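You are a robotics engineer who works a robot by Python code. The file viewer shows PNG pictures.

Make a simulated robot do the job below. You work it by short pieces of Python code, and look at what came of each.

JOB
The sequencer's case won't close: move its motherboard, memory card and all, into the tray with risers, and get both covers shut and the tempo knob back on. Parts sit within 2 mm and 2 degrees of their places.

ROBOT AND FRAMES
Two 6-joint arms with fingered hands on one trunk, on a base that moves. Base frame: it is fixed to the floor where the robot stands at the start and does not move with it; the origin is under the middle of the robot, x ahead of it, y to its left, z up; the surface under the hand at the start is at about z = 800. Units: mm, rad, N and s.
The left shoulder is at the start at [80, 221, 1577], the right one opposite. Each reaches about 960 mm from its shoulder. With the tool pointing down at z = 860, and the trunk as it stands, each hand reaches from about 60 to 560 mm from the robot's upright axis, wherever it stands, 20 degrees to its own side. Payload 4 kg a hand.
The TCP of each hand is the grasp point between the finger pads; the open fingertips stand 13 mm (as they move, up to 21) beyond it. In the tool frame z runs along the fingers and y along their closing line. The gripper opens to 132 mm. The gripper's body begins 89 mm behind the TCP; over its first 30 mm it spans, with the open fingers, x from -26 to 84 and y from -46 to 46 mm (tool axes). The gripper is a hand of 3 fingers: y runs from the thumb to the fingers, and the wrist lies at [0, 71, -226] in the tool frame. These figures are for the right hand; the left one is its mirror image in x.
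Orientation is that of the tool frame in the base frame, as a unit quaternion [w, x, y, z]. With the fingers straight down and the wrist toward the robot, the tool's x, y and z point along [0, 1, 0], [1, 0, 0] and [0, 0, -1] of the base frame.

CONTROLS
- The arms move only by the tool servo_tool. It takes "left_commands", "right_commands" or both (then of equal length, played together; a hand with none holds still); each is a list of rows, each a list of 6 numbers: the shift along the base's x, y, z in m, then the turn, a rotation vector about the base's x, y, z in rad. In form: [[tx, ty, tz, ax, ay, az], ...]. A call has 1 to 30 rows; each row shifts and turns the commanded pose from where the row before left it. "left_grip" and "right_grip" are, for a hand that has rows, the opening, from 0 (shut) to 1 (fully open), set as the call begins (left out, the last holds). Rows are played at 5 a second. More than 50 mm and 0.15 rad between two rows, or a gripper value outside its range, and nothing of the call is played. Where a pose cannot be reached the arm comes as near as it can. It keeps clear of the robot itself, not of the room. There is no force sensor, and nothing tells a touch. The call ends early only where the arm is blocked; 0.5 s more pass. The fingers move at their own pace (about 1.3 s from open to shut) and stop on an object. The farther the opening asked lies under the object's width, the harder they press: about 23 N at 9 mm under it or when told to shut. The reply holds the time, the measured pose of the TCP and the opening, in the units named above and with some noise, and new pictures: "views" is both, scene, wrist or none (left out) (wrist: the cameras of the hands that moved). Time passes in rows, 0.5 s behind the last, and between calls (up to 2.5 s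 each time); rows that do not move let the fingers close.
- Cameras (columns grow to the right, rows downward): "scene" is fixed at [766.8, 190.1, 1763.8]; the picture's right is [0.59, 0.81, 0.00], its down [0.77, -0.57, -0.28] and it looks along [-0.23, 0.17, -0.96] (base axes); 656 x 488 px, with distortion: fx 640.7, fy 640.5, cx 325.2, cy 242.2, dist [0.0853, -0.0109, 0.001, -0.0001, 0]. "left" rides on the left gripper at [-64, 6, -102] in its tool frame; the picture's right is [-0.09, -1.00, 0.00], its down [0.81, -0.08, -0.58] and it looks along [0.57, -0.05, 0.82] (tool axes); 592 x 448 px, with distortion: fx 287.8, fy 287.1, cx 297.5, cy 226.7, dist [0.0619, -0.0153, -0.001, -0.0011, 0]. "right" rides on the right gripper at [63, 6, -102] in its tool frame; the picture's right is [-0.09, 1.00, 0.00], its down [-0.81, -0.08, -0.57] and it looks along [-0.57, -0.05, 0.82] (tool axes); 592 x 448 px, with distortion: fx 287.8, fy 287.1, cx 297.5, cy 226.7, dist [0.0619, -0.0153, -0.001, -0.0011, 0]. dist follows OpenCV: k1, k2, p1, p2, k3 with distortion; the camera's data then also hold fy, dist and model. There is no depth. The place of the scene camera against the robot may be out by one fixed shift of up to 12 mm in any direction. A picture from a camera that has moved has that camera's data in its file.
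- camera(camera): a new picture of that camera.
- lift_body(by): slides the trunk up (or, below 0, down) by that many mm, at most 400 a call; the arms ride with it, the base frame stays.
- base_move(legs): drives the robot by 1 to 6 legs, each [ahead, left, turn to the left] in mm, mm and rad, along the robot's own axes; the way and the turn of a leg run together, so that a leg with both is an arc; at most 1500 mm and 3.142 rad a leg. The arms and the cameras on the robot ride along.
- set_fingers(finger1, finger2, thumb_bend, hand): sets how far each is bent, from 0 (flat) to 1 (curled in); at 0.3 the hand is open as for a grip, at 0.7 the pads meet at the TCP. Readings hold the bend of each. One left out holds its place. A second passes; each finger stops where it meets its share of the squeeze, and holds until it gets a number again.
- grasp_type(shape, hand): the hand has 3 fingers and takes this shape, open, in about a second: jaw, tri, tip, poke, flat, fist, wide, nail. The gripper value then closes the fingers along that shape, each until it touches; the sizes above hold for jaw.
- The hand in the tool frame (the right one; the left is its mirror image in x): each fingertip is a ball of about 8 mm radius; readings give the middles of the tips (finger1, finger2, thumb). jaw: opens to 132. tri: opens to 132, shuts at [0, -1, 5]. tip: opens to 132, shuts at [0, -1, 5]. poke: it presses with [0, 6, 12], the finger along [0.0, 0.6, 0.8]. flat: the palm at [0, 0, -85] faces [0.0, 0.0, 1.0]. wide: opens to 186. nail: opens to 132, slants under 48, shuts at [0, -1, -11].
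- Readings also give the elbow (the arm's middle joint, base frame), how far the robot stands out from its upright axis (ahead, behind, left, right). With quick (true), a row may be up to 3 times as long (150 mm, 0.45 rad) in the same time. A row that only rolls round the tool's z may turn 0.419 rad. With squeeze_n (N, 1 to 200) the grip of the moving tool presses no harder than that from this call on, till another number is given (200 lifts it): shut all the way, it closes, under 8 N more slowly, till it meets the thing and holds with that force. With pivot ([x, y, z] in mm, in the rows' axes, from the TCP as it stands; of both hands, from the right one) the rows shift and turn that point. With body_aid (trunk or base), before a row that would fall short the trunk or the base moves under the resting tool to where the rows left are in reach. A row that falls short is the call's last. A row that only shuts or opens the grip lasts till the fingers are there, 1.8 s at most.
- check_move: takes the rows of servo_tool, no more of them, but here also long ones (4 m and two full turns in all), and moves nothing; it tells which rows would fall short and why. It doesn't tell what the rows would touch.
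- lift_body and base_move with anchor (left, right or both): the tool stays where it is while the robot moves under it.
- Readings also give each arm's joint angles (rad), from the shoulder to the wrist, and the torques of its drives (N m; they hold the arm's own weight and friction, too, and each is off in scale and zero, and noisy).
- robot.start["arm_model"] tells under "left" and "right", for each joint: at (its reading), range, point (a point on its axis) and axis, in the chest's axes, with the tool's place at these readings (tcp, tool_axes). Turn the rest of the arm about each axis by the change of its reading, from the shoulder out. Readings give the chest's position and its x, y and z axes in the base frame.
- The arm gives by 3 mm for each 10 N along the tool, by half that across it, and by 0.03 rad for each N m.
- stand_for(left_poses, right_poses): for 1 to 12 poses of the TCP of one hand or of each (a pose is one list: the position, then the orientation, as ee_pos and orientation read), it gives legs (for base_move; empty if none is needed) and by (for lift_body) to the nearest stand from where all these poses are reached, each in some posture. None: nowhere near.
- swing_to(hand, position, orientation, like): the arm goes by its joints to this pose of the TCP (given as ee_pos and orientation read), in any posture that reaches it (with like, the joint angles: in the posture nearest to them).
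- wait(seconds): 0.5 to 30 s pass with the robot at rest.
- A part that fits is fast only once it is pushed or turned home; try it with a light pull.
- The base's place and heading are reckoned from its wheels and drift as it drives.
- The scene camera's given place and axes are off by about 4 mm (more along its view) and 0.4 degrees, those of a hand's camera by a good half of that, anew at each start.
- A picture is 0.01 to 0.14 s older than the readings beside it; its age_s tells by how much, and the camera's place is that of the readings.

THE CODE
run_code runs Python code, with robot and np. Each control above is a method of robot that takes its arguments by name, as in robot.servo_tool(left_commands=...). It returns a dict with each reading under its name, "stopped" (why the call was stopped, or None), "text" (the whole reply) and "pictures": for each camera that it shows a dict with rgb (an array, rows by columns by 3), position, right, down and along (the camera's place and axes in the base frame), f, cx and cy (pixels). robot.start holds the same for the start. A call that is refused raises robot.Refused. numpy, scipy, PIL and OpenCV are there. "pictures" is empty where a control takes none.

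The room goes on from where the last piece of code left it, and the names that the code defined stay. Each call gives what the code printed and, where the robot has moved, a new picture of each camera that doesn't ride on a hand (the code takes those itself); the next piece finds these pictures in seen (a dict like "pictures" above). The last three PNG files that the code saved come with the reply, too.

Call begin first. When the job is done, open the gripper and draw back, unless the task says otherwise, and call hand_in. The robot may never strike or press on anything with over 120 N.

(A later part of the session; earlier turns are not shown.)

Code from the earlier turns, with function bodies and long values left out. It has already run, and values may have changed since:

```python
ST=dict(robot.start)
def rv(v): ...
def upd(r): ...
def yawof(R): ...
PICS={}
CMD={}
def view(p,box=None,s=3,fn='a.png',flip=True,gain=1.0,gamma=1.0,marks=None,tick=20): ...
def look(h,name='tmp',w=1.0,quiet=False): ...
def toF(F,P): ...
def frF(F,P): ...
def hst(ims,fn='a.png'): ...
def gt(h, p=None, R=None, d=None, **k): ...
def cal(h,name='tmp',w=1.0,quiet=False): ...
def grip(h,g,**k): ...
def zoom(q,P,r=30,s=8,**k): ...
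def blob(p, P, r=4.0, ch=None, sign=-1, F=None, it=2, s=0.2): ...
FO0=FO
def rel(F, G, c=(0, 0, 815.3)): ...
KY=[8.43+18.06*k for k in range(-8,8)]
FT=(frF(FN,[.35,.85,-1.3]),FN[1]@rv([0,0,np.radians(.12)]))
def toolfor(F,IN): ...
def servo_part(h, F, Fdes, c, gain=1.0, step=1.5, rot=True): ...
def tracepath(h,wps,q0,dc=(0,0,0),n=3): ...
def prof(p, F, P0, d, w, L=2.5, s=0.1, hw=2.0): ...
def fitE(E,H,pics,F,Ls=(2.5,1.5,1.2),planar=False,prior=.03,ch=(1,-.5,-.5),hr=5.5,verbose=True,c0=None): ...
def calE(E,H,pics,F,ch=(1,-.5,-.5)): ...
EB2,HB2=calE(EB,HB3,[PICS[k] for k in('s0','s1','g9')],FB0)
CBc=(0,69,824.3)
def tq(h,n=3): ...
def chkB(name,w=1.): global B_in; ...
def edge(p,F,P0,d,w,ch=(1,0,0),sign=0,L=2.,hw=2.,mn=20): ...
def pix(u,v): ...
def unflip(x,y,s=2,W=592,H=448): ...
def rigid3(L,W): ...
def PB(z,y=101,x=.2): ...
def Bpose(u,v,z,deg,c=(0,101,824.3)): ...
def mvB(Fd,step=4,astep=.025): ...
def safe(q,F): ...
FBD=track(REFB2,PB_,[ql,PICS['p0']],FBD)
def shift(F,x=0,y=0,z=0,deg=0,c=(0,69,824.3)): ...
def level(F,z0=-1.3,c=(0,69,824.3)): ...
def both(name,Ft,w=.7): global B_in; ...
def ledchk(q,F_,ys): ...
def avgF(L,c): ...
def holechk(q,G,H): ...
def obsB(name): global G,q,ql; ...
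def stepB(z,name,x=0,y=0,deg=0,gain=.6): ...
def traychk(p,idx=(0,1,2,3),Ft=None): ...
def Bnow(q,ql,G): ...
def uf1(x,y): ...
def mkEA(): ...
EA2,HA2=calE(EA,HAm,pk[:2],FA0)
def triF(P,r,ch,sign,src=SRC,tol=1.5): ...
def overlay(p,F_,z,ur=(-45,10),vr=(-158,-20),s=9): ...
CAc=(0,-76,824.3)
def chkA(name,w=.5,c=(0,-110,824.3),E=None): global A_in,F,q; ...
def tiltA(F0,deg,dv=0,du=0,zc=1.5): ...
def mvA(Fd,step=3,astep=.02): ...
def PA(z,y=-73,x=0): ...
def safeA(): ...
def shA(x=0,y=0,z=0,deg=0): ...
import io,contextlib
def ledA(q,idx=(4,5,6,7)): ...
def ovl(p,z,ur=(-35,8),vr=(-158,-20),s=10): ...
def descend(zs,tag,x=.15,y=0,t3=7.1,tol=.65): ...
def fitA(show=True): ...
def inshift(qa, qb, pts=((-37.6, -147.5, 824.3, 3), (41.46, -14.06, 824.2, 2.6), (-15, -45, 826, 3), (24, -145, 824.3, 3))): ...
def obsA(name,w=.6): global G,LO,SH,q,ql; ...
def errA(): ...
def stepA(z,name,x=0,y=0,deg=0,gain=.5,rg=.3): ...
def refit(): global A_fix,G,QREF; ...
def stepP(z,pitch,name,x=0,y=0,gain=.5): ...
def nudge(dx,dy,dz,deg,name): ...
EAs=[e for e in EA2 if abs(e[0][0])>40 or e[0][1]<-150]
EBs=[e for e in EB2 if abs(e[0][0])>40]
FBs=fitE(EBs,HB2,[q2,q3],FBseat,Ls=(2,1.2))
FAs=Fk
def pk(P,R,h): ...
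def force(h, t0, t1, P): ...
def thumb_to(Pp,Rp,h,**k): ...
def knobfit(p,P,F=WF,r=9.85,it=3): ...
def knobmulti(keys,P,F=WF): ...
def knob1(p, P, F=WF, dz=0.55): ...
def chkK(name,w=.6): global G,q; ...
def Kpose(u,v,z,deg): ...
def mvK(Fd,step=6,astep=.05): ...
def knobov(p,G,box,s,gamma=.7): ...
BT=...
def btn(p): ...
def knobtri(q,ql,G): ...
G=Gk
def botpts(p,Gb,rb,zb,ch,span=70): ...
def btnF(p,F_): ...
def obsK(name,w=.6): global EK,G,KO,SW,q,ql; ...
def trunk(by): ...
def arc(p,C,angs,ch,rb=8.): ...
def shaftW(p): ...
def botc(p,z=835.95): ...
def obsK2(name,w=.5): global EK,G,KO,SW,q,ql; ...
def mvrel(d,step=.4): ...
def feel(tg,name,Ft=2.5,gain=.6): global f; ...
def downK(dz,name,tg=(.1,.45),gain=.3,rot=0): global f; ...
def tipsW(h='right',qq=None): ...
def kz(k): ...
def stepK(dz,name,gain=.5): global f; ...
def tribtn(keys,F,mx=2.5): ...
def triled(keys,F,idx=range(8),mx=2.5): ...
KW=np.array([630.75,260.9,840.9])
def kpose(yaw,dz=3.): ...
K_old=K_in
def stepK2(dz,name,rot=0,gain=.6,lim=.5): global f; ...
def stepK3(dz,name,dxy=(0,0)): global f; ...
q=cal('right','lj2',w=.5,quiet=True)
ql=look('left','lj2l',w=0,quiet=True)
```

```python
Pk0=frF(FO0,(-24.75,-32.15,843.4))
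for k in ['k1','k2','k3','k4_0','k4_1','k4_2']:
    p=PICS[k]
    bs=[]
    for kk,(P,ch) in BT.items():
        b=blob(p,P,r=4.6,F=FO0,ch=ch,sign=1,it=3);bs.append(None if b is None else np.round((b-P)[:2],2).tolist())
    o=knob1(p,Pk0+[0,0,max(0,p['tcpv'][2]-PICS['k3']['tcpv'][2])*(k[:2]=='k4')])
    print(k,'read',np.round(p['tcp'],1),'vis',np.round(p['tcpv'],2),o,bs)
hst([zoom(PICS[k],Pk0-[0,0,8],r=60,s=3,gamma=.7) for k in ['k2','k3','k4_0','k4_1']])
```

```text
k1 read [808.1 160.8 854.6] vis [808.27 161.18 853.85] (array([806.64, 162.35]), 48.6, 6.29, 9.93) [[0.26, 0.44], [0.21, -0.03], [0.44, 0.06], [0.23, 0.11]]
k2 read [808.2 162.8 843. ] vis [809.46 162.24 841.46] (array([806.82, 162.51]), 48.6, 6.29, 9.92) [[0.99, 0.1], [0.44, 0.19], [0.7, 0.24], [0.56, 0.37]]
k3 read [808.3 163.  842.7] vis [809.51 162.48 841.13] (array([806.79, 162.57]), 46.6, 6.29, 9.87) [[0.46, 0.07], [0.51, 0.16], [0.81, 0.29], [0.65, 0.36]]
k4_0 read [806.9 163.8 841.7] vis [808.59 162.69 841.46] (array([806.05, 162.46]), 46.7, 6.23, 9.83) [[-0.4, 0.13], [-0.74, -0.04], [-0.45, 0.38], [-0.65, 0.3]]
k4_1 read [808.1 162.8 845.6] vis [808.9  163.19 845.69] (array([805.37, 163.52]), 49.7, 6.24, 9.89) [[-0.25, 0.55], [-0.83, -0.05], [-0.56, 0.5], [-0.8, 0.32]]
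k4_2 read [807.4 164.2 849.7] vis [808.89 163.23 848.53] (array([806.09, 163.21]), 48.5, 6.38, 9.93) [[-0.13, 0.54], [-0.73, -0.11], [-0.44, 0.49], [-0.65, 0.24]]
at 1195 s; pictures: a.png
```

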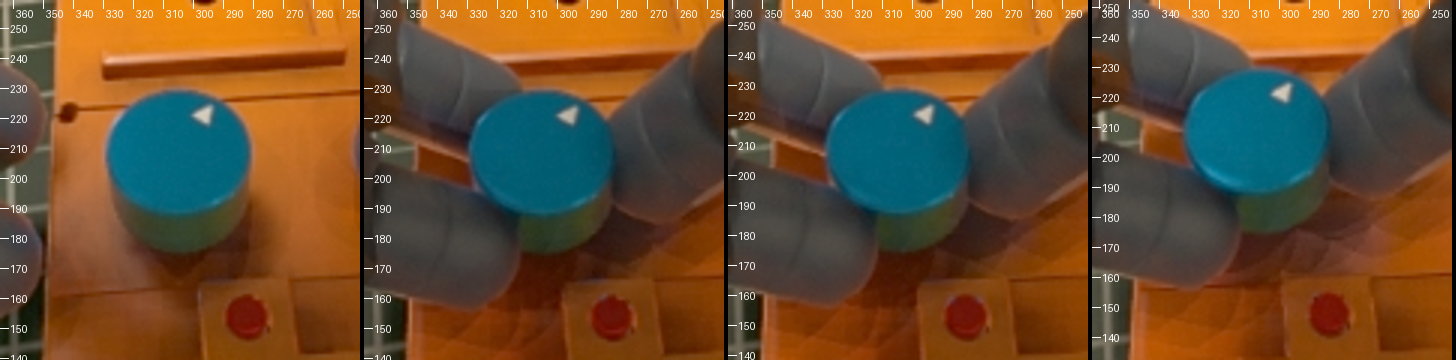

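```python
import linecache
n=0
for i in range(150,225):
    L=linecache.getlines('code%d'%i)
    s=''.join(L)
    if 'thumb_to' in s and i<215:
        print('#### code',i);print(s[:1800]);n+=1
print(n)
```

```text
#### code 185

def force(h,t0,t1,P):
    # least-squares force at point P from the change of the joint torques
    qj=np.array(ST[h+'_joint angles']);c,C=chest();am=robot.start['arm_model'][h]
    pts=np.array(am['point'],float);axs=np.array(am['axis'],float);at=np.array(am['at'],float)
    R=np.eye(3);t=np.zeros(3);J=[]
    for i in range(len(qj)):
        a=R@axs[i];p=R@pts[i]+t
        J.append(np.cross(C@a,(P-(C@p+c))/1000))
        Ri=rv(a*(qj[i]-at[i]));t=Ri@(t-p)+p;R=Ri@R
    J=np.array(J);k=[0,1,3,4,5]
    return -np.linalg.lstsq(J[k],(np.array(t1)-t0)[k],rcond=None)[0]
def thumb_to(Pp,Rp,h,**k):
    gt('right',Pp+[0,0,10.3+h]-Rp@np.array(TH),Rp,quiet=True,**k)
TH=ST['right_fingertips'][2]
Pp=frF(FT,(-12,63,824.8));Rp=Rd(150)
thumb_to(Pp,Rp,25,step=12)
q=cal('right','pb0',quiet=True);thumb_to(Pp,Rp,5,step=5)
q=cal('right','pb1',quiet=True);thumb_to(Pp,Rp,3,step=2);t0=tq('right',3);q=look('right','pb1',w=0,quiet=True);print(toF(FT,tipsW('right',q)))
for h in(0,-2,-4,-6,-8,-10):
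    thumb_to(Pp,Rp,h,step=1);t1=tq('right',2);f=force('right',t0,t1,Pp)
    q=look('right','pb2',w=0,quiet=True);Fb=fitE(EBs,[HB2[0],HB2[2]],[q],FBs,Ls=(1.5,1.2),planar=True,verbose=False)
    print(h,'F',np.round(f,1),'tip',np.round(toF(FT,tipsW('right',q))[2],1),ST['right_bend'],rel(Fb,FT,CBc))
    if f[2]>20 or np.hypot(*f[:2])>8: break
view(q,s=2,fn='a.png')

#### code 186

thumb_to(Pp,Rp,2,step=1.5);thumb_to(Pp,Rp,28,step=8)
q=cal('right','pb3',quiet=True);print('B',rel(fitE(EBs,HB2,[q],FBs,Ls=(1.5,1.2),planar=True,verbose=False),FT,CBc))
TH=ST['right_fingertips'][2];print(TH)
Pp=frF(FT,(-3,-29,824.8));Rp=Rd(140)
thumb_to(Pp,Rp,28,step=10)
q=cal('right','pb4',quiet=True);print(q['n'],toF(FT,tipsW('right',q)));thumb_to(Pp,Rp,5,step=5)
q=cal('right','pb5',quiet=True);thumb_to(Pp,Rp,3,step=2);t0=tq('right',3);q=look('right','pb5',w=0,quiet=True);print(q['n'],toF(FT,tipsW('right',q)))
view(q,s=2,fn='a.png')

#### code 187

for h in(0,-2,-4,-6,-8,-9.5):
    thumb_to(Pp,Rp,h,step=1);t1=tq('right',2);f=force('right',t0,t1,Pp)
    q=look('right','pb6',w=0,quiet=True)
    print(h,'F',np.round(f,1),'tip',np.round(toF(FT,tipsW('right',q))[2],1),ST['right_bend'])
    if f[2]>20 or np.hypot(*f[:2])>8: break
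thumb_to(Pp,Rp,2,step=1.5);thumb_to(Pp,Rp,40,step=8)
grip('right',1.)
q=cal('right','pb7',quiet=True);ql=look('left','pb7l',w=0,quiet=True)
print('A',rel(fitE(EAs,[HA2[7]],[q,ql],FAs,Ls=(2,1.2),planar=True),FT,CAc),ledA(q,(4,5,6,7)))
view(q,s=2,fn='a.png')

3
at 1195 s; pictures: none, as the robot has not moved
```

```python
gt('right',d=[0,0,28],quiet=True,step=6)
upd(robot.servo_tool(right_commands=[[0.]*6],squeeze_n=200))
upd(robot.grasp_type(shape='poke',hand='right'))
q=cal('right','lk0',w=.8,quiet=True);ql=look('left','lk0l',w=0,quiet=True)
print(q['n'],ST['right_fingertips'],ST['right_bend'],tipsW())
print(knob1(q,(631.1,261.2,840.9)))
view(ql,s=2,gamma=.7,fn='b.png');view(q,s=2,gamma=.7,fn='a.png')
```

```text
49 [[12.8, 14.0, -21.8], [-11.6, 14.2, -20.9], [0.4, 27.0, -13.4]] [0.74, 0.75, 0.74] [[643.87 275.43 886.81]
 [641.83 251.11 885.91]
 [655.65 261.88 878.37]]
(array([631.12, 261.31]), -126.1, 6.23, 10.02)
at 1199 s; pictures: scene, b.png, a.png
```

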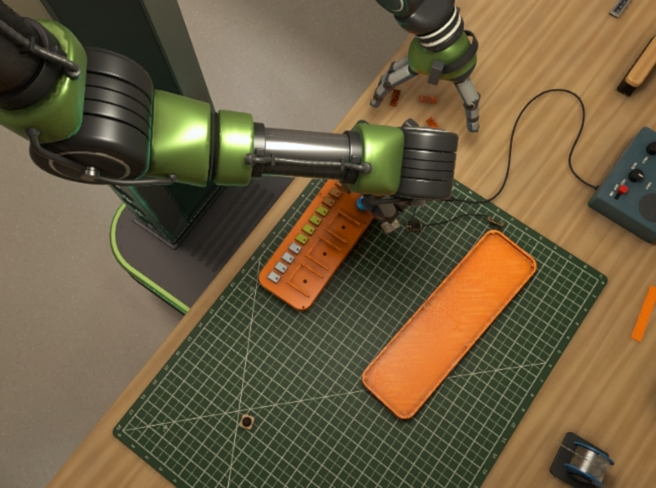

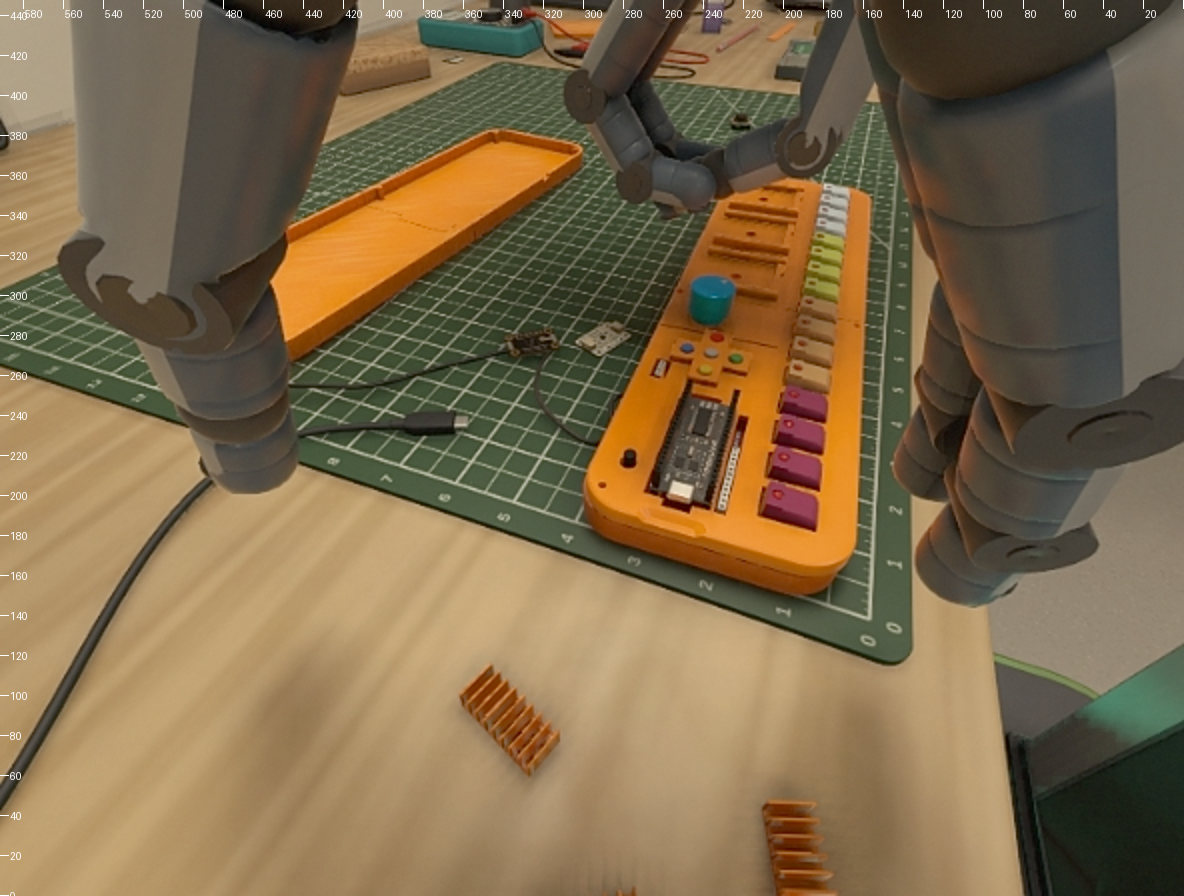

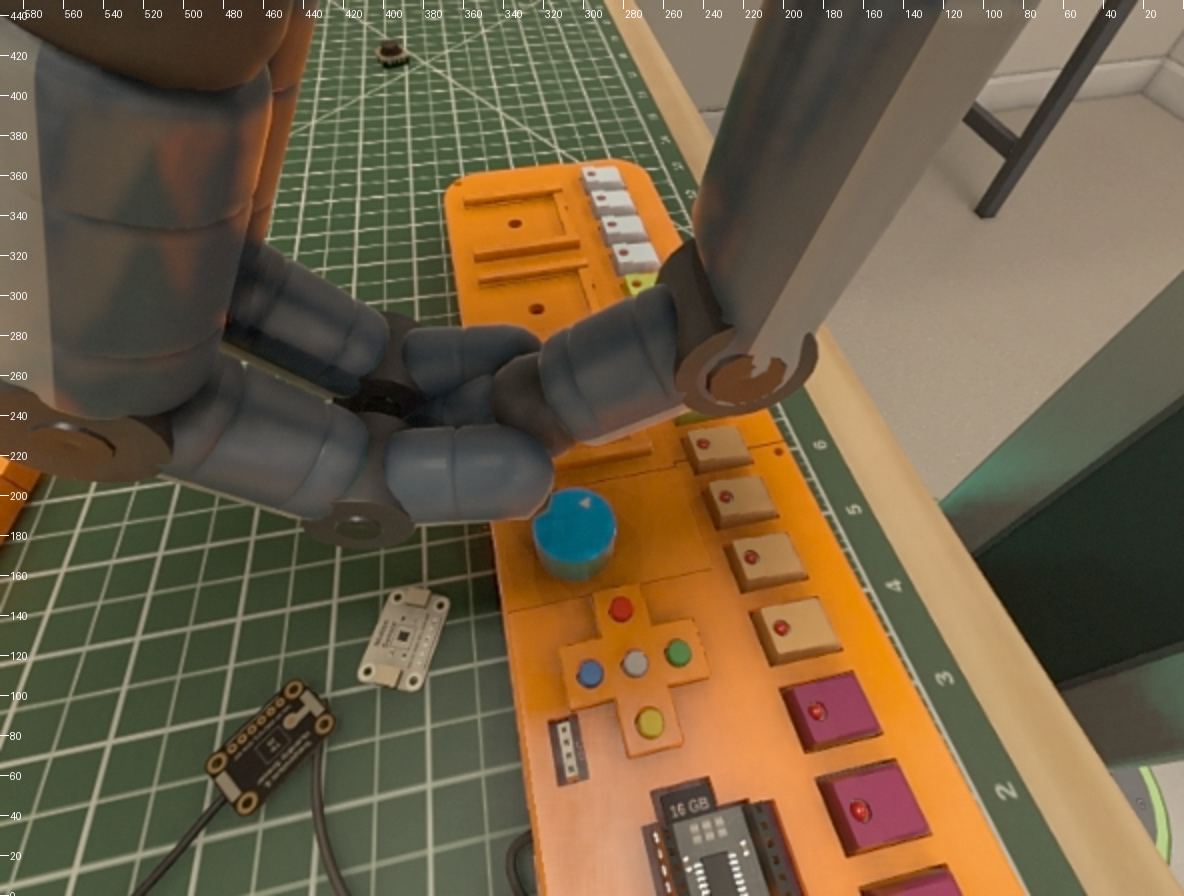

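```python
upd(robot.wait(seconds=1.));print(ST['right_fingertips'],ST['right_bend'])
upd(robot.grasp_type(shape='jaw',hand='right'));upd(robot.wait(seconds=1.));print(ST['right_fingertips'],ST['right_bend'])
upd(robot.set_fingers(finger1=.2,finger2=.2,thumb_bend=.48,hand='right'));upd(robot.wait(seconds=1.));print(ST['right_fingertips'],ST['right_bend'])
TH=np.mean([ (upd(robot.wait(seconds=.5)),ST['right_fingertips'][2])[1] for _ in range(3)],0);print(TH)
Pp=np.array([631.1,261.3,840.9]);Rp=kpose(-8)[1]
def thumb_to(Pp,Rp,h,**k):
    gt('right',Pp+[0,0,10.3+h]-Rp@np.array(TH),Rp,quiet=True,**k)
thumb_to(Pp,Rp,10,step=8)
q=cal('right','lk1',w=.6,quiet=True);thumb_to(Pp,Rp,4,step=3)
q=cal('right','lk2',w=.6,quiet=True);ql=look('left','lk2l',w=0,quiet=True);print(q['n'],q['tcpv']+q['Rv']@TH,tipsW(),ST['right_joint angles'])
hst([zoom(q,KW,r=70,s=4,gamma=.7),zoom(ql,KW,r=45,s=6,gamma=.7)])
```

```text
[[12.8, 14.0, -21.8], [-11.6, 14.2, -20.9], [0.4, 27.0, -13.4]] [0.74, 0.75, 0.74]
[[11.5, 73.0, 4.8], [-12.2, 73.1, 5.5], [0.3, -74.8, 3.7]] [0.3, 0.3, 0.3]
[[12.3, 84.0, 1.3], [-11.5, 84.5, 0.5], [0.0, -45.2, 3.9]] [0.2, 0.21, 0.48]
[  0.  -45.2   3.9]
131 [630.61 260.56 854.64] [[760.24 254.58 857.93]
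 [757.38 230.94 858.73]
 [630.61 260.56 854.64]] [-0.552, 0.239, 0.0, 1.044, 0.45, -1.812, 0.712]
at 1210 s; pictures: scene, a.png
```

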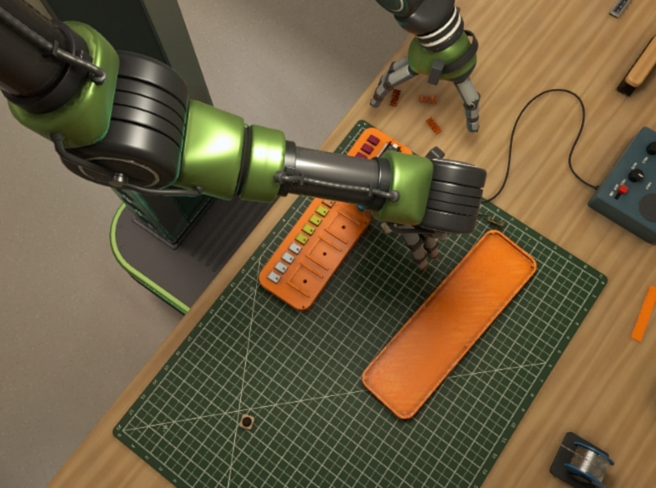

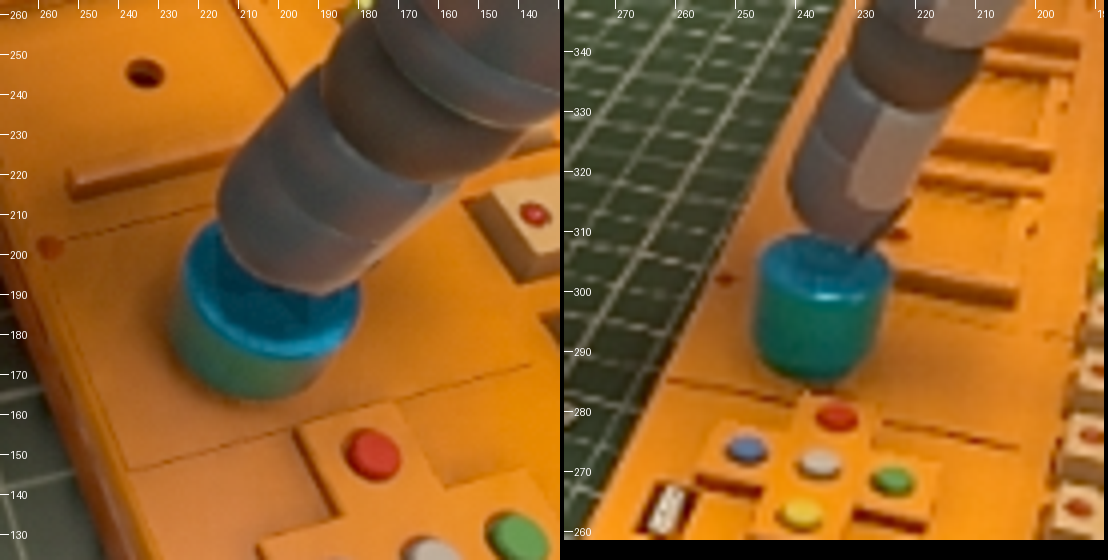

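```python
Pp=np.array([632.3,261.3,840.9])
thumb_to(Pp,Rp,2,step=1);t0=tq('right',3)
dxy=np.zeros(2)
for h in(0,-1.5,-3,-5,-7,-9,-11,-13,-14.5):
    thumb_to(Pp+np.r_[dxy,0],Rp,h,step=1);f=force('right',t0,tq('right',2),Pp)
    q=look('right','lk3',w=0,quiet=True);ql=look('left','lk3l',w=0,quiet=True)
    print(h,'F',np.round(f,1),'tip',np.round(tipsW()[2],1),ST['right_bend'],'btnL',np.round(np.mean([b for b in btn(ql) if b],0),2),dxy)
    dxy+=np.clip(f[:2]*.15,-.8,.8)*(np.abs(f[:2])>1)
    if f[2]>24 or np.hypot(*f[:2])>7: break
hst([zoom(q,KW,r=70,s=4,gamma=.7),zoom(ql,KW,r=45,s=6,gamma=.7)])
```

```text
right pos [677.67 252.6  858.7 ] yaw -8.1 z [ 0.01 -0.   -1.  ] w 114.4 q [-0.552, 0.248, 0.0, 1.028, 0.45, -1.805, 0.71]
  err [ 2.63 -1.37 -0.61]
0 F [-0.  -0.1  0.4] tip [631.5 261.7 852. ] [0.2, 0.21, 0.48] btnL [ 0.46 -0.52] [0. 0.]
-1.5 F [ 0.2 -0.1  1.2] tip [631.  261.5 851.1] [0.2, 0.21, 0.48] btnL [ 0.52 -0.57] [0. 0.]
-3 F [ 1.4 -0.9  6.1] tip [628.8 263.1 850.9] [0.2, 0.21, 0.45] btnL [ 0.6 -0.7] [0. 0.]
right pos [679.78 253.61 849.3 ] yaw -8.1 z [-0.    0.01 -1.  ] w 128.1 q [-0.545, 0.267, 0.0, 0.97, 0.452, -1.778, 0.686]
  err [ 4.53 -0.37 -3.01]
-5 F [ 0.  -0.2  1.2] tip [619.5 264.1 850. ] [0.2, 0.21, 0.48] btnL [ 0.57 -0.67] [0.21 0.  ]
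right pos [678.52 252.96 848.8 ] yaw -8.1 z [-0.    0.01 -1.  ] w 128.5 q [-0.545, 0.271, 0.0, 0.965, 0.452, -1.777, 0.684]
  err [ 3.27 -1.02 -1.51]
-7 F [-0.  -0.4  2.1] tip [619.5 264.1 849.3] [0.2, 0.21, 0.48] btnL [ 0.58 -0.66] [0.21 0.  ]
right pos [678.39 252.9  848.3 ] yaw -8.1 z [-0.    0.01 -1.  ] w 128.7 q [-0.543, 0.272, 0.0, 0.96, 0.452, -1.775, 0.682]
  err [ 3.15 -1.08 -0.01]
-9 F [-0.3 -0.3  3.7] tip [619.7 264.1 848.7] [0.2, 0.21, 0.48] btnL [ 0.6  -0.69] [0.21 0.  ]
right pos [678.42 253.31 846.8 ] yaw -8.1 z [-0.01  0.01 -1.  ] w 129.3 q [-0.541, 0.279, 0.0, 0.944, 0.456, -1.772, 0.677]
  err [ 3.17 -0.67  0.49]
-11 F [0.  0.  7.2] tip [619.4 263.1 847.7] [0.2, 0.21, 0.48] btnL [ 0.58 -0.67] [0.21 0.  ]
right pos [680.18 254.53 846.  ] yaw -8.1 z [-0.01  0.01 -1.  ] w 129.6 q [-0.539, 0.286, 0.0, 0.929, 0.456, -1.77, 0.672]
  err [4.93 0.55 1.69]
-13 F [-0.2 -1.   9.5] tip [619.5 264.  848.1] [0.2, 0.21, 0.48] btnL [ 0.58 -0.67] [0.21 0.  ]
right pos [680.08 254.56 845.8 ] yaw -8.1 z [-0.02  0.01 -1.  ] w 129.6 q [-0.539, 0.288, 0.0, 0.925, 0.457, -1.77, 0.67]
  err [4.83 0.58 2.99]
-14.5 F [-2.5 -0.7  2. ] tip [615.2 263.4 842.3] [0.2, 0.21, 0.48] btnL [-0.93 -0.43] [0.21 0.  ]
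at 1229 s; pictures: scene, a.png
```

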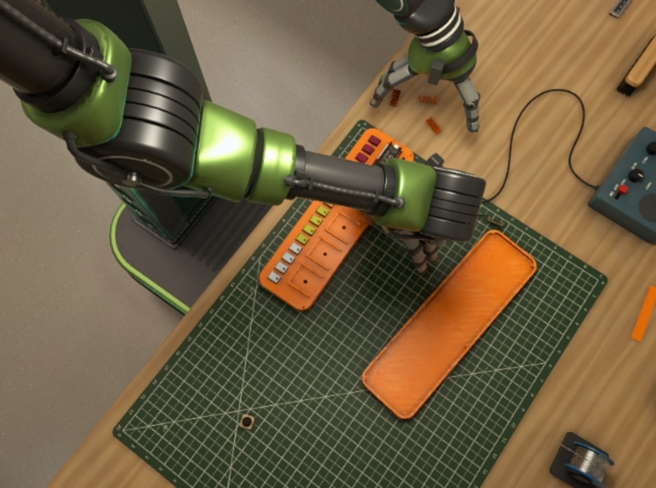

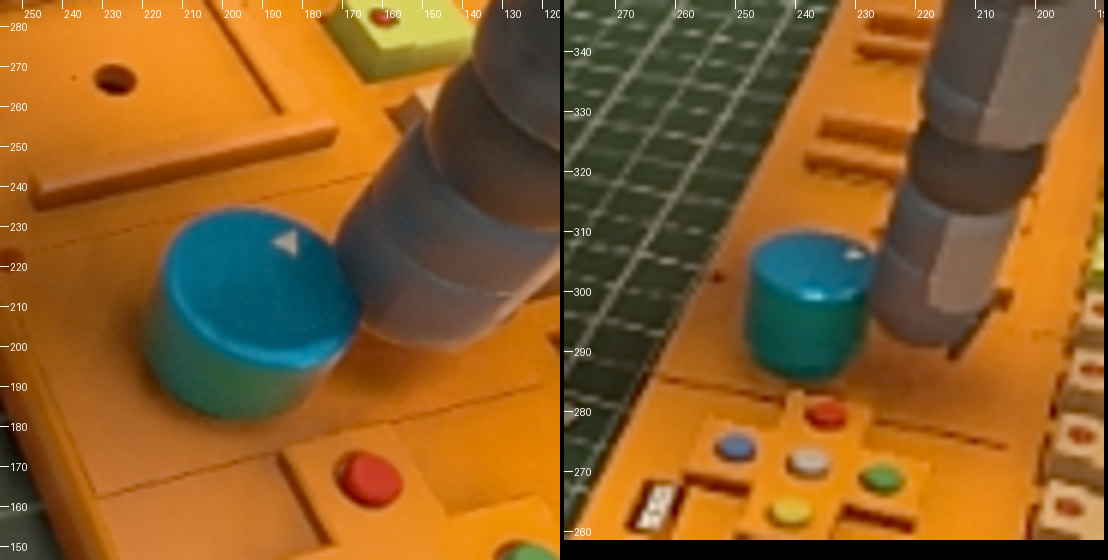

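```python
mvrel([-3,0,1],step=1);mvrel([0,0,22],step=3)
upd(robot.grasp_type(shape='jaw',hand='right'));grip('right',1.)
gt('right',(640,262,868),Rp,quiet=True)
q=cal('right','ll0',w=.8,quiet=True);ql=look('left','ll0l',w=0,quiet=True)
print(q['n'],knob1(q,(632,261.2,840.9)),toF(FT,shaftW(q))[:2],ledA(q),ledchk(q,FBD,KY[9:15]))
print('A',rel(fitE(EAs,[HA2[7]],[q,ql],FAs,Ls=(2.5,1.5,1.2),planar=True),FT,CAc))
print('B',rel(fitE(EBs,HB2,[q],FBs,Ls=(2.5,1.5,1.2),planar=True),FT,CBc))
view(ql,s=2,gamma=.7,fn='b.png');view(q,s=2,gamma=.7,fn='a.png')
```

```text
right w 131.8 [[11.2, 74.4, 5.1], [-12.1, 74.0, 5.5], [-0.3, -74.6, 3.6]] [0.3, 0.3, 0.27] t 1232.7
right pos [641.29 261.63 869.7 ] yaw -8.1 z [ 0.    0.01 -1.  ] w 131.8 q [-0.609, 0.157, 0.0, 1.189, 0.494, -1.843, 0.792]
  err [ 3.31  0.67 -0.51]
85 (array([632.37, 261.2 ]), -139.1, 6.24, 10.03) [-26.19 -32.39] [[-0.81, 0.27], [-0.85, 0.38], [-0.83, 0.3], [-0.93, 0.22]] [[-0.7, 0.16], [-0.6, 0.09], [-0.52, 0.14], [-0.42, -0.04], [-0.35, -0.04], [-0.24, -0.09]]
fit edges 28 holes 2 inl 31 med 0.11
A (array([-2.  ,  0.05, -0.6 ]), array([ 0.23, -0.48,  0.  ]))
fit edges 16 holes 3 inl 18 med 0.12
B (array([-1.9 ,  0.24, -0.14]), array([-0.19, -0.43,  0.09]))
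at 1234 s; pictures: scene, b.png, a.png
```

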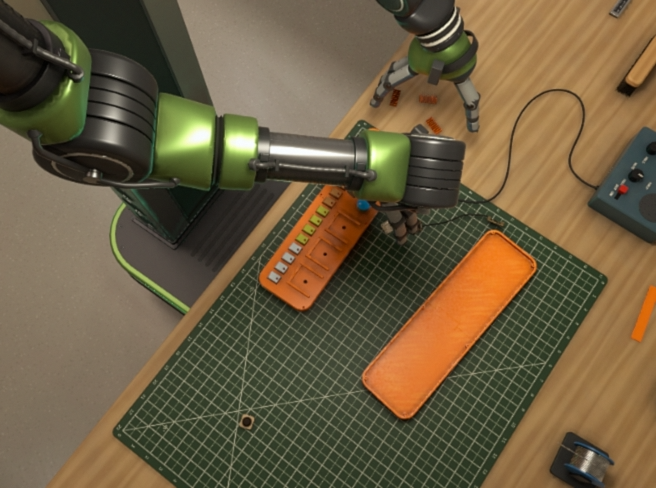

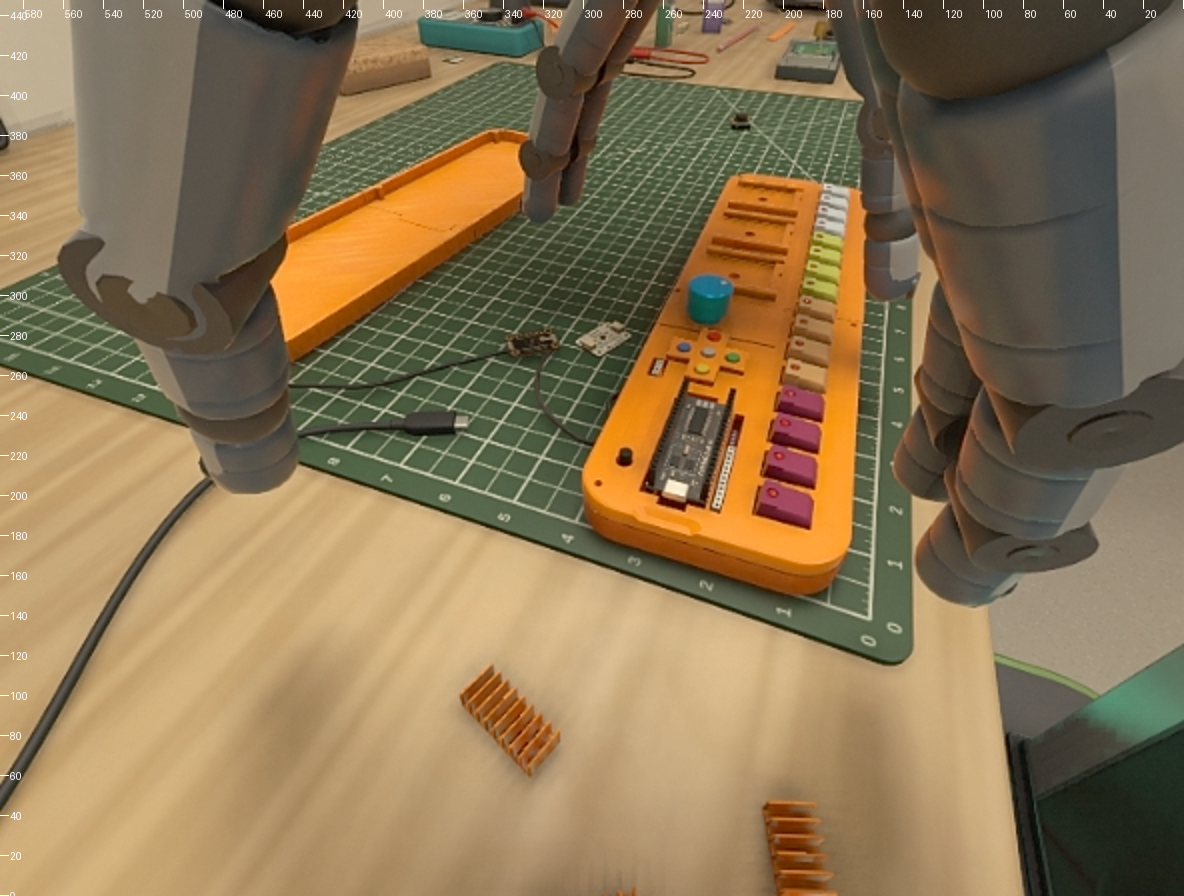

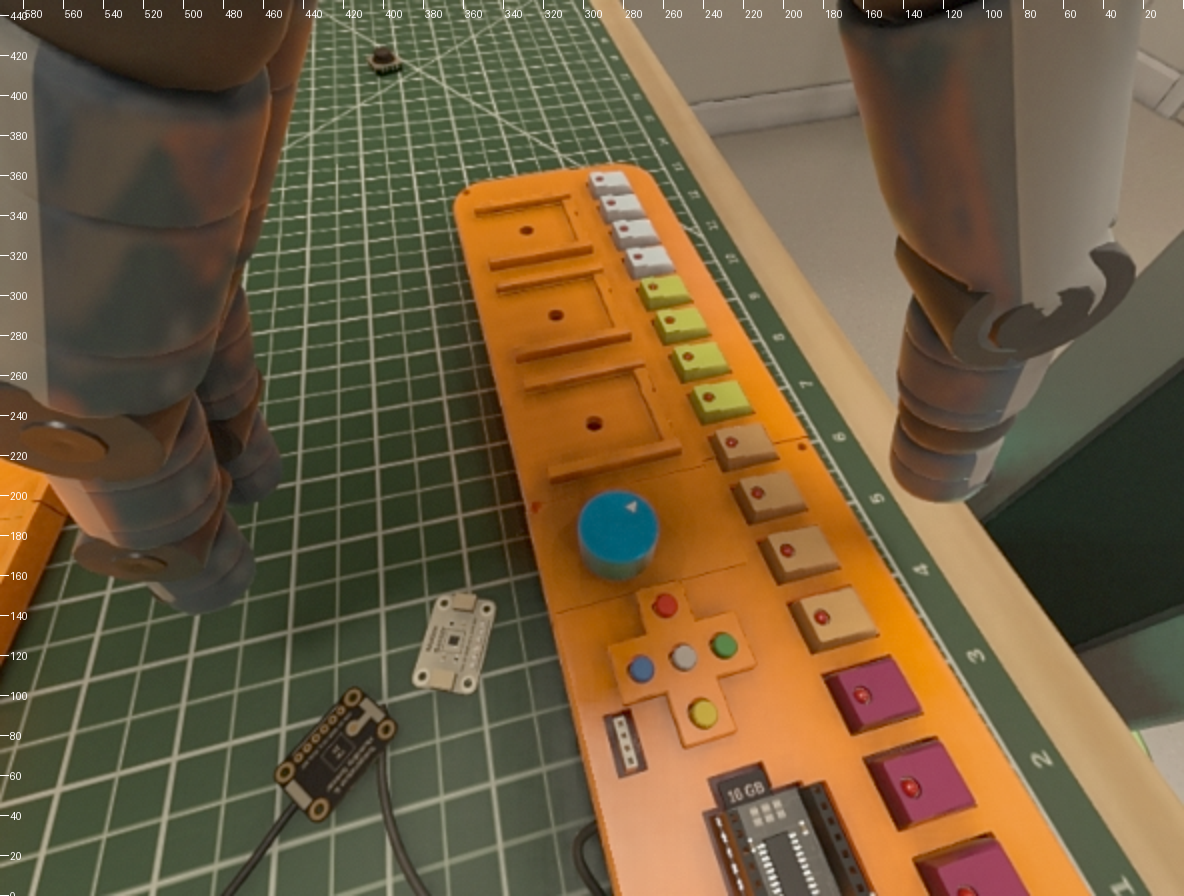

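```python
K_in=K_old
KW=np.array([632.4,261.2,840.9])
Pg,Rg=kpose(-15,dz=1.8);print(Pg)
grip('right',.28)
gt('right',Pg+[0,0,20],Rg,quiet=True);q=cal('right','lm0',w=.5,quiet=True)
gt('right',Pg+[0,0,7],Rg,quiet=True);q=cal('right','lm1',w=.5,quiet=True);print(q['tcpv']-Pg)
for i in range(6):
    e=Pg-q['tcpv']
    if np.abs(e).max()<.45: break
    mvrel(e*(.8 if i<1 else .55),step=1.);q=cal('right','lm2',w=.5,quiet=True);print(q['tcpv']-Pg,yawof(q['Rv']))
print(tipsW(),knob1(q,KW))
zoom(q,KW,r=80,s=4,gamma=.7).save('a.png')
```

```text
[631.13 262.07 840.91]
right w 35.7 [[11.2, 26.2, 4.8], [-12.4, 24.6, 5.3], [-0.4, -26.2, 3.6]] [0.59, 0.59, 0.59] t 1236.9
right pos [630.77 260.91 860.1 ] yaw -15.4 z [-0. -0. -1.] w 36.8 q [-0.611, 0.124, 0.0, 1.197, 0.541, -1.766, 0.895]
  err [ 2.7   1.11 -1.5 ]
right pos [633.64 259.05 846.9 ] yaw -14.7 z [ 0.  0. -1.] w 36.8 q [-0.609, 0.143, 0.0, 1.136, 0.534, -1.731, 0.864]
  err [ 5.27 -1.46 -2.94]
[ 1.67 -0.11  7.19]
[-1.22 -0.59 -0.06] -14.840872549349209
[-0.25 -0.24 -0.16] -14.838555769099642
[[659.07 265.95 835.93]
 [652.76 243.31 835.45]
 [603.69 268.93 836.46]] (array([632.32, 261.16]), -138.9, 6.33, 10.07)
at 1242 s; pictures: scene, a.png
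```

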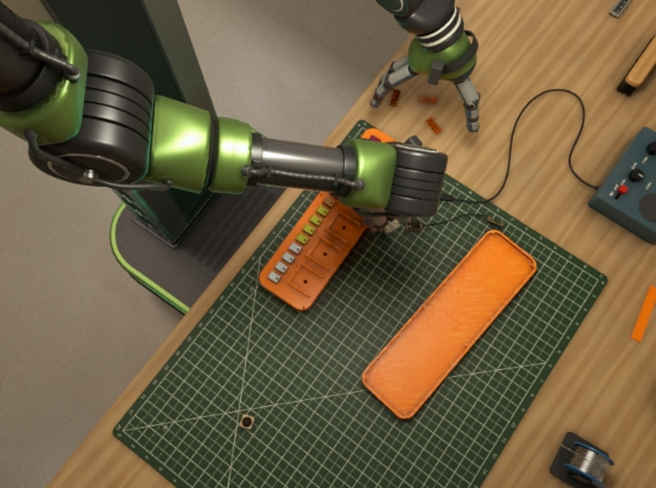

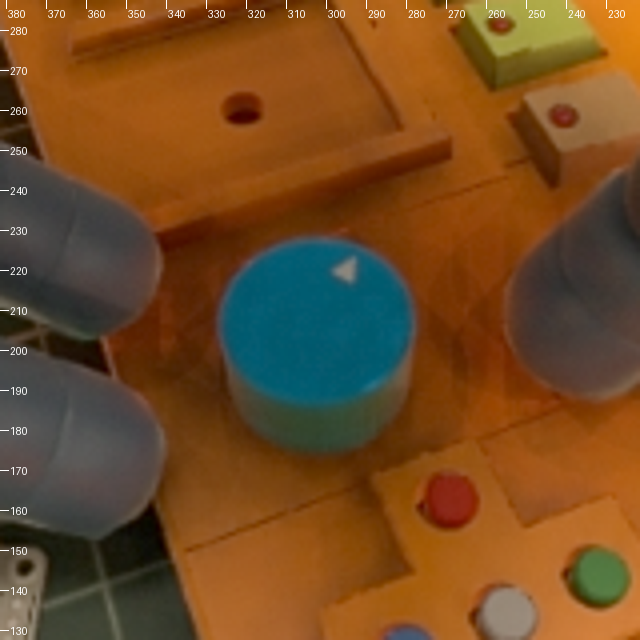

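```python
t0=tq('right',3)
grip('right',.16,squeeze_n=5)
grip('right',0,squeeze_n=5);q=cal('right','lm3',w=.5,quiet=True);print(knob1(q,KW),toF(FT,shaftW(q))[:2])
grip('right',0,squeeze_n=10);q=cal('right','lm4',w=.8,quiet=True);ql=look('left','lm4l',w=0,quiet=True);print(knob1(q,KW),toF(FT,shaftW(q))[:2],tipsW())
def regK(key):
    global K_in
    Cz=kz(key);ztop=max(840.9,Cz[2]+.4);o=knob1(PICS[key],(Cz[0],Cz[1],ztop));print('reg',Cz,o)
    Rk=rv([0,0,np.radians(o[1])]);p=PICS[key]
    K_in=(p['Rv'].T@(np.r_[o[0],ztop]-p['tcpv']),p['Rv'].T@Rk)
regK('lm4');print(K_in[0]);f=obsK2('lm5')
def covs(pics=None):
    pics=[q,ql] if pics is None else pics
    Fa=fitE(EAs,[HA2[7]],pics,FAs,Ls=(2.5,1.5,1.2),planar=True,verbose=False);Fb=fitE(EBs,HB2,pics[:1],FBs,Ls=(2.5,1.5,1.2),planar=True,verbose=False)
    a=rel(Fa,FT,CAc);b=rel(Fb,FT,CBc);print('     A',np.round(a[0][:2],2),round(a[1][2],2),'B',np.round(b[0][:2],2),round(b[1][2],2),'ledB',ledchk(pics[0],FBD,[KY[9],KY[13]]))
covs()
hst([zoom(q,KW,r=70,s=4,gamma=.7),zoom(ql,KW,r=45,s=6,gamma=.7)])
```

```text
right w 21.1 [[11.7, 19.2, 4.5], [-13.0, 18.0, 4.7], [0.4, -20.0, 4.0]] [0.64, 0.64, 0.64] t 1245.3
right w 11.1 [[11.9, 14.9, 4.6], [-12.8, 12.5, 5.5], [0.4, -13.5, 4.6]] [0.66, 0.67, 0.67] t 1246.6
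(array([632.33, 261.11]), -138.5, 6.2, 10.0) [-26.15 -32.45]
right w 10.5 [[11.9, 14.9, 4.6], [-12.1, 13.1, 5.2], [0.4, -13.5, 4.6]] [0.66, 0.68, 0.67] t 1247.7
(array([632.88, 261.04]), -139.2, 6.26, 10.0) [-26.87 -32.45] [[648.17 269.47 835.74]
 [640.28 246.73 835.14]
 [617.77 265.63 835.74]]
reg [632.94 261.26 840.75] (array([632.93, 261.19]), -139.3, 6.24, 9.98)
[-0.01  2.29 -0.81]
lm5 err [ -0.57   0.08 -11.  ] grip [-0.01  0.02] ang -13.3 shaft [-26.88 -32.46] F [-0.7 -0.3 -1.7]
     A [-2.32 -0.2 ] -0.31 B [-1.46  0.35] -0.06 ledB [[-0.57, 0.16], [0.5, 0.47]]
at 1250 s; pictures: scene, a.png
```

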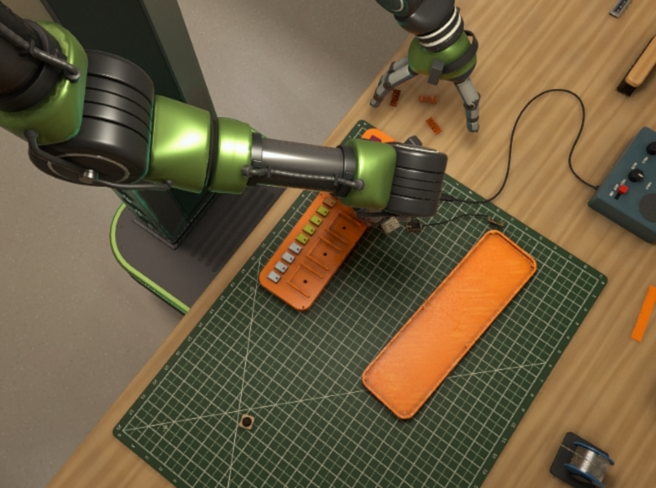

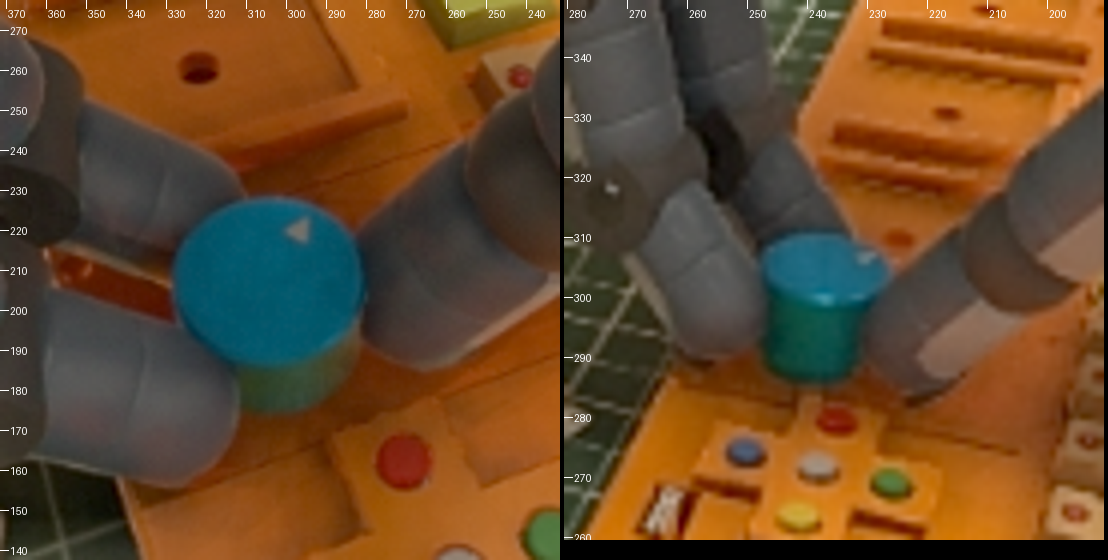

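```python
def stepK4(dz,name,rot=0,dxy=(0,0)):
    global f
    if rot:
        Fd=(G[0]+np.r_[dxy,dz],rv([0,0,np.radians(rot)])@G[1])
        with contextlib.redirect_stdout(io.StringIO()): servo_part('right',G,Fd,np.zeros(3),step=.5)
    else: mvrel(np.r_[dxy,dz],step=.5)
    f=obsK2(name)
    bl=np.mean([b for b in btn(ql) if b],0);br=np.mean([b for b in btn(q) if b],0)
    print('     hand z %.2f cmd %.2f'%(G[0][2],CMD['right'][0][2]),'w',ST['right_grip_width'],'btnR',np.round(br,2),'L-R',np.round(bl-br,2),'tips',np.round(tipsW()[:,2],1));covs()
stepK4(-.7,'ln0',rot=6.5,dxy=(-.9,-.1))
stepK4(0,'ln1',rot=5,dxy=(-.5,0))
```

```text
ln0 err [ -0.39  -0.04 -11.23] grip [0.11 0.1 ] ang -8.7 shaft [-26.44 -32.67] F [-0.4 -0.3 -1.5]
     hand z 841.04 cmd 843.42 w 9.9 btnR [-1.34 -0.33] L-R [ 0.11 -0.11] tips [835.2 835.  835.6]
     A [-1.85 -0.12] 0.06 B [-1.98  0.07] 0.19 ledB [[-0.9, 0.02], [-0.43, 0.13]]
ln1 err [ -0.37   0.02 -10.78] grip [0.02 0.05] ang -4.3 shaft [-26.38 -32.62] F [-0.3 -0.3 -1.7]
     hand z 841.40 cmd 843.42 w 9.9 btnR [-1.29 -0.28] L-R [-0.05  0.48] tips [835.6 835.4 836. ]
     A [-1.91 -0.06] 0.13 B [-2.39  0.49] 0.15 ledB [[-1.08, 0.21], [-0.72, 0.31]]
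at 1259 s; pictures: scene
```

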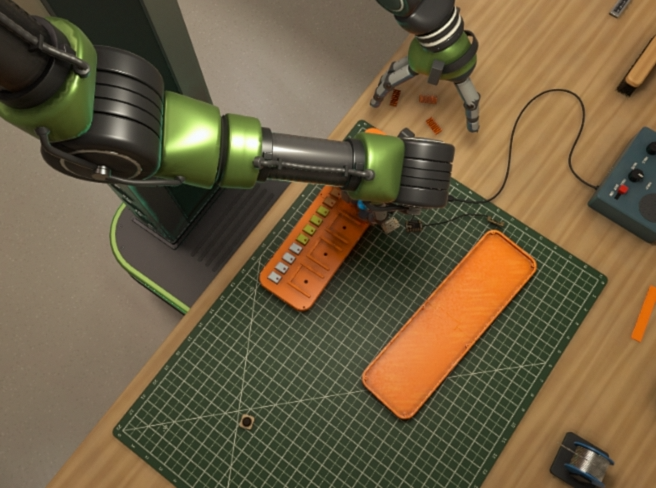

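```python
stepK4(-1.2,'ln2',rot=3.5,dxy=(-.9,-.1))
```

```text
ln2 err [ -0.1    0.02 -11.21] grip [-0.06 -0.04] ang -0.2 shaft [-25.36 -33.35] F [-0.5 -0.5 -1.6]
     hand z 840.82 cmd 842.22 w 9.9 btnR [-0.27 -1.01] L-R [0.05 0.04] tips [835.  834.8 835.4]
     A [-0.81 -0.6 ] 0.61 B [-2.19  0.08] 0.8 ledB [[-0.93, -0.45], [-1.27, -0.55]]
at 1262 s; pictures: scene
```

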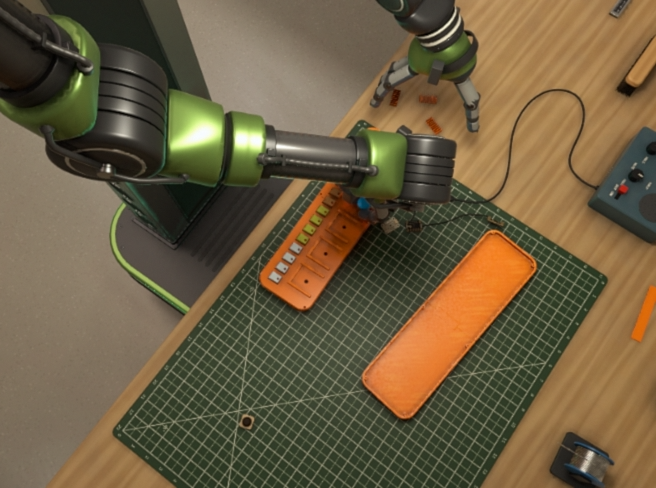

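```python
stepK4(-1.2,'lo0',dxy=(-.5,-.8))
stepK4(-1.5,'lo1',dxy=(0,0))
```

```text
lo0 err [ -0.02  -0.22 -11.68] grip [ 0.23 -0.2 ] ang -0.2 shaft [-25.11 -32.85] F [2.  0.9 0.9]
     hand z 840.10 cmd 841.02 w 9.8 btnR [-0.01 -0.52] L-R [ 0.09 -0.34] tips [834.3 834.1 835.5]
     A [-0.45 -0.34] 0.58 B [-1.97 -0.03] 0.85 ledB [[-0.76, 0.1], [-1.14, 0.04]]
lo1 err [ -0.07  -0.26 -11.8 ] grip [ 0.33 -0.47] ang 0.1 shaft [-25.1  -32.77] F [1.7 0.4 4.4]
     hand z 839.54 cmd 839.52 w 9.9 btnR [ 0.   -0.44] L-R [ 0.13 -0.36] tips [833.8 834.  834.9]
     A [-0.49 -0.35] 0.62 B [-1.94 -0.08] 0.84 ledB [[-0.77, 0.15], [-1.18, 0.02]]
at 1266 s; pictures: scene
```

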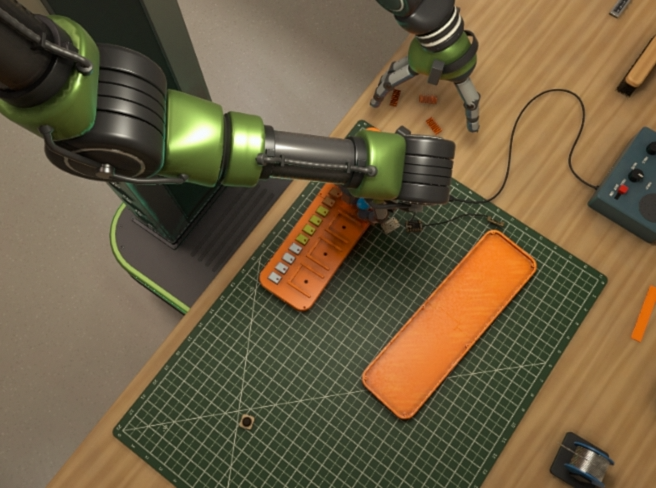

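```python
grip('right',0,squeeze_n=30);f=obsK2('lo2');print(tipsW()[:,2])
for i in range(6):
    stepK4(-2.,'lo%d'%(3+i),dxy=np.clip(f[:2]*.12,-.5,.5)*(np.abs(f[:2])>1.5))
    if f[2]>22 or np.hypot(*f[:2])>7 or G[0][2]<837.3 or abs(KO[0][0])>1.5: break
hst([zoom(q,KW,r=70,s=4,gamma=.7),zoom(ql,KW,r=45,s=6,gamma=.7)])
```

```text
right w 10.6 [[12.5, 14.0, 4.0], [-12.1, 11.6, 4.7], [-0.3, -11.1, 3.8]] [0.67, 0.69, 0.67] t 1266.6
lo2 err [ -0.03  -0.29 -11.84] grip [ 0.55 -0.79] ang 0.2 shaft [-25.09 -32.74] F [1.2 1.3 2.7]
[834.21 833.49 834.35]
lo3 err [ -0.08  -0.25 -11.78] grip [ 0.4  -1.17] ang 0.2 shaft [-25.13 -32.72] F [-0.  -0.2  7.1]
     hand z 838.44 cmd 837.52 w 10.7 btnR [-0.03 -0.39] L-R [ 0.16 -0.36] tips [833.7 833.4 833.8]
     A [-0.47 -0.34] 0.63 B [-1.93 -0.12] 0.86 ledB [[-0.79, 0.23], [-1.24, -0.0]]
lo4 err [ -0.05  -0.22 -11.68] grip [ 0.51 -1.39] ang 0.1 shaft [-25.1  -32.73] F [-0.5 -1.4 13.4]
     hand z 838.18 cmd 835.52 w 11.3 btnR [ 0.  -0.4] L-R [ 0.07 -0.4 ] tips [833.4 833.2 833.6]
     A [-0.5  -0.47] 0.56 B [-1.92 -0.12] 0.85 ledB [[-0.76, 0.23], [-1.2, -0.02]]
lo5 err [ -0.05  -0.3  -11.9 ] grip [ 0.8  -1.71] ang -0.3 shaft [-25.16 -32.81] F [-1.3 -2.1 17.2]
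     hand z 837.43 cmd 833.52 w 13.0 btnR [-0.06 -0.48] L-R [ 0.18 -0.42] tips [832.7 833.2 832.8]
     A [-0.61 -0.56] 0.57 B [-1.91 -0.2 ] 0.81 ledB [[-0.8, 0.06], [-1.17, -0.02]]
lo6 err [ -0.05  -0.28 -11.83] grip [ 0.84 -1.79] ang -0.3 shaft [-25.14 -32.81] F [-1.3 -2.5 18.7]
     hand z 837.39 cmd 831.52 w 13.1 btnR [-0.04 -0.48] L-R [ 0.17 -0.4 ] tips [832.6 833.2 834.7]
     A [-0.59 -0.45] 0.58 B [-1.91 -0.16] 0.83 ledB [[-0.83, 0.09], [-1.14, -0.0]]
lo7 err [ -0.05  -0.29 -11.83] grip [ 0.83 -1.87] ang -0.1 shaft [-25.17 -32.79] F [-2.8 -1.7 21.7]
     hand z 837.26 cmd 829.52 w 13.4 btnR [-0.07 -0.45] L-R [ 0.14 -0.37] tips [832.5 833.  834.6]
     A [-0.62 -0.41] 0.56 B [-1.91 -0.14] 0.83 ledB [[-0.8, 0.17], [-1.25, 0.02]]
at 1278 s; pictures: scene, a.png
```

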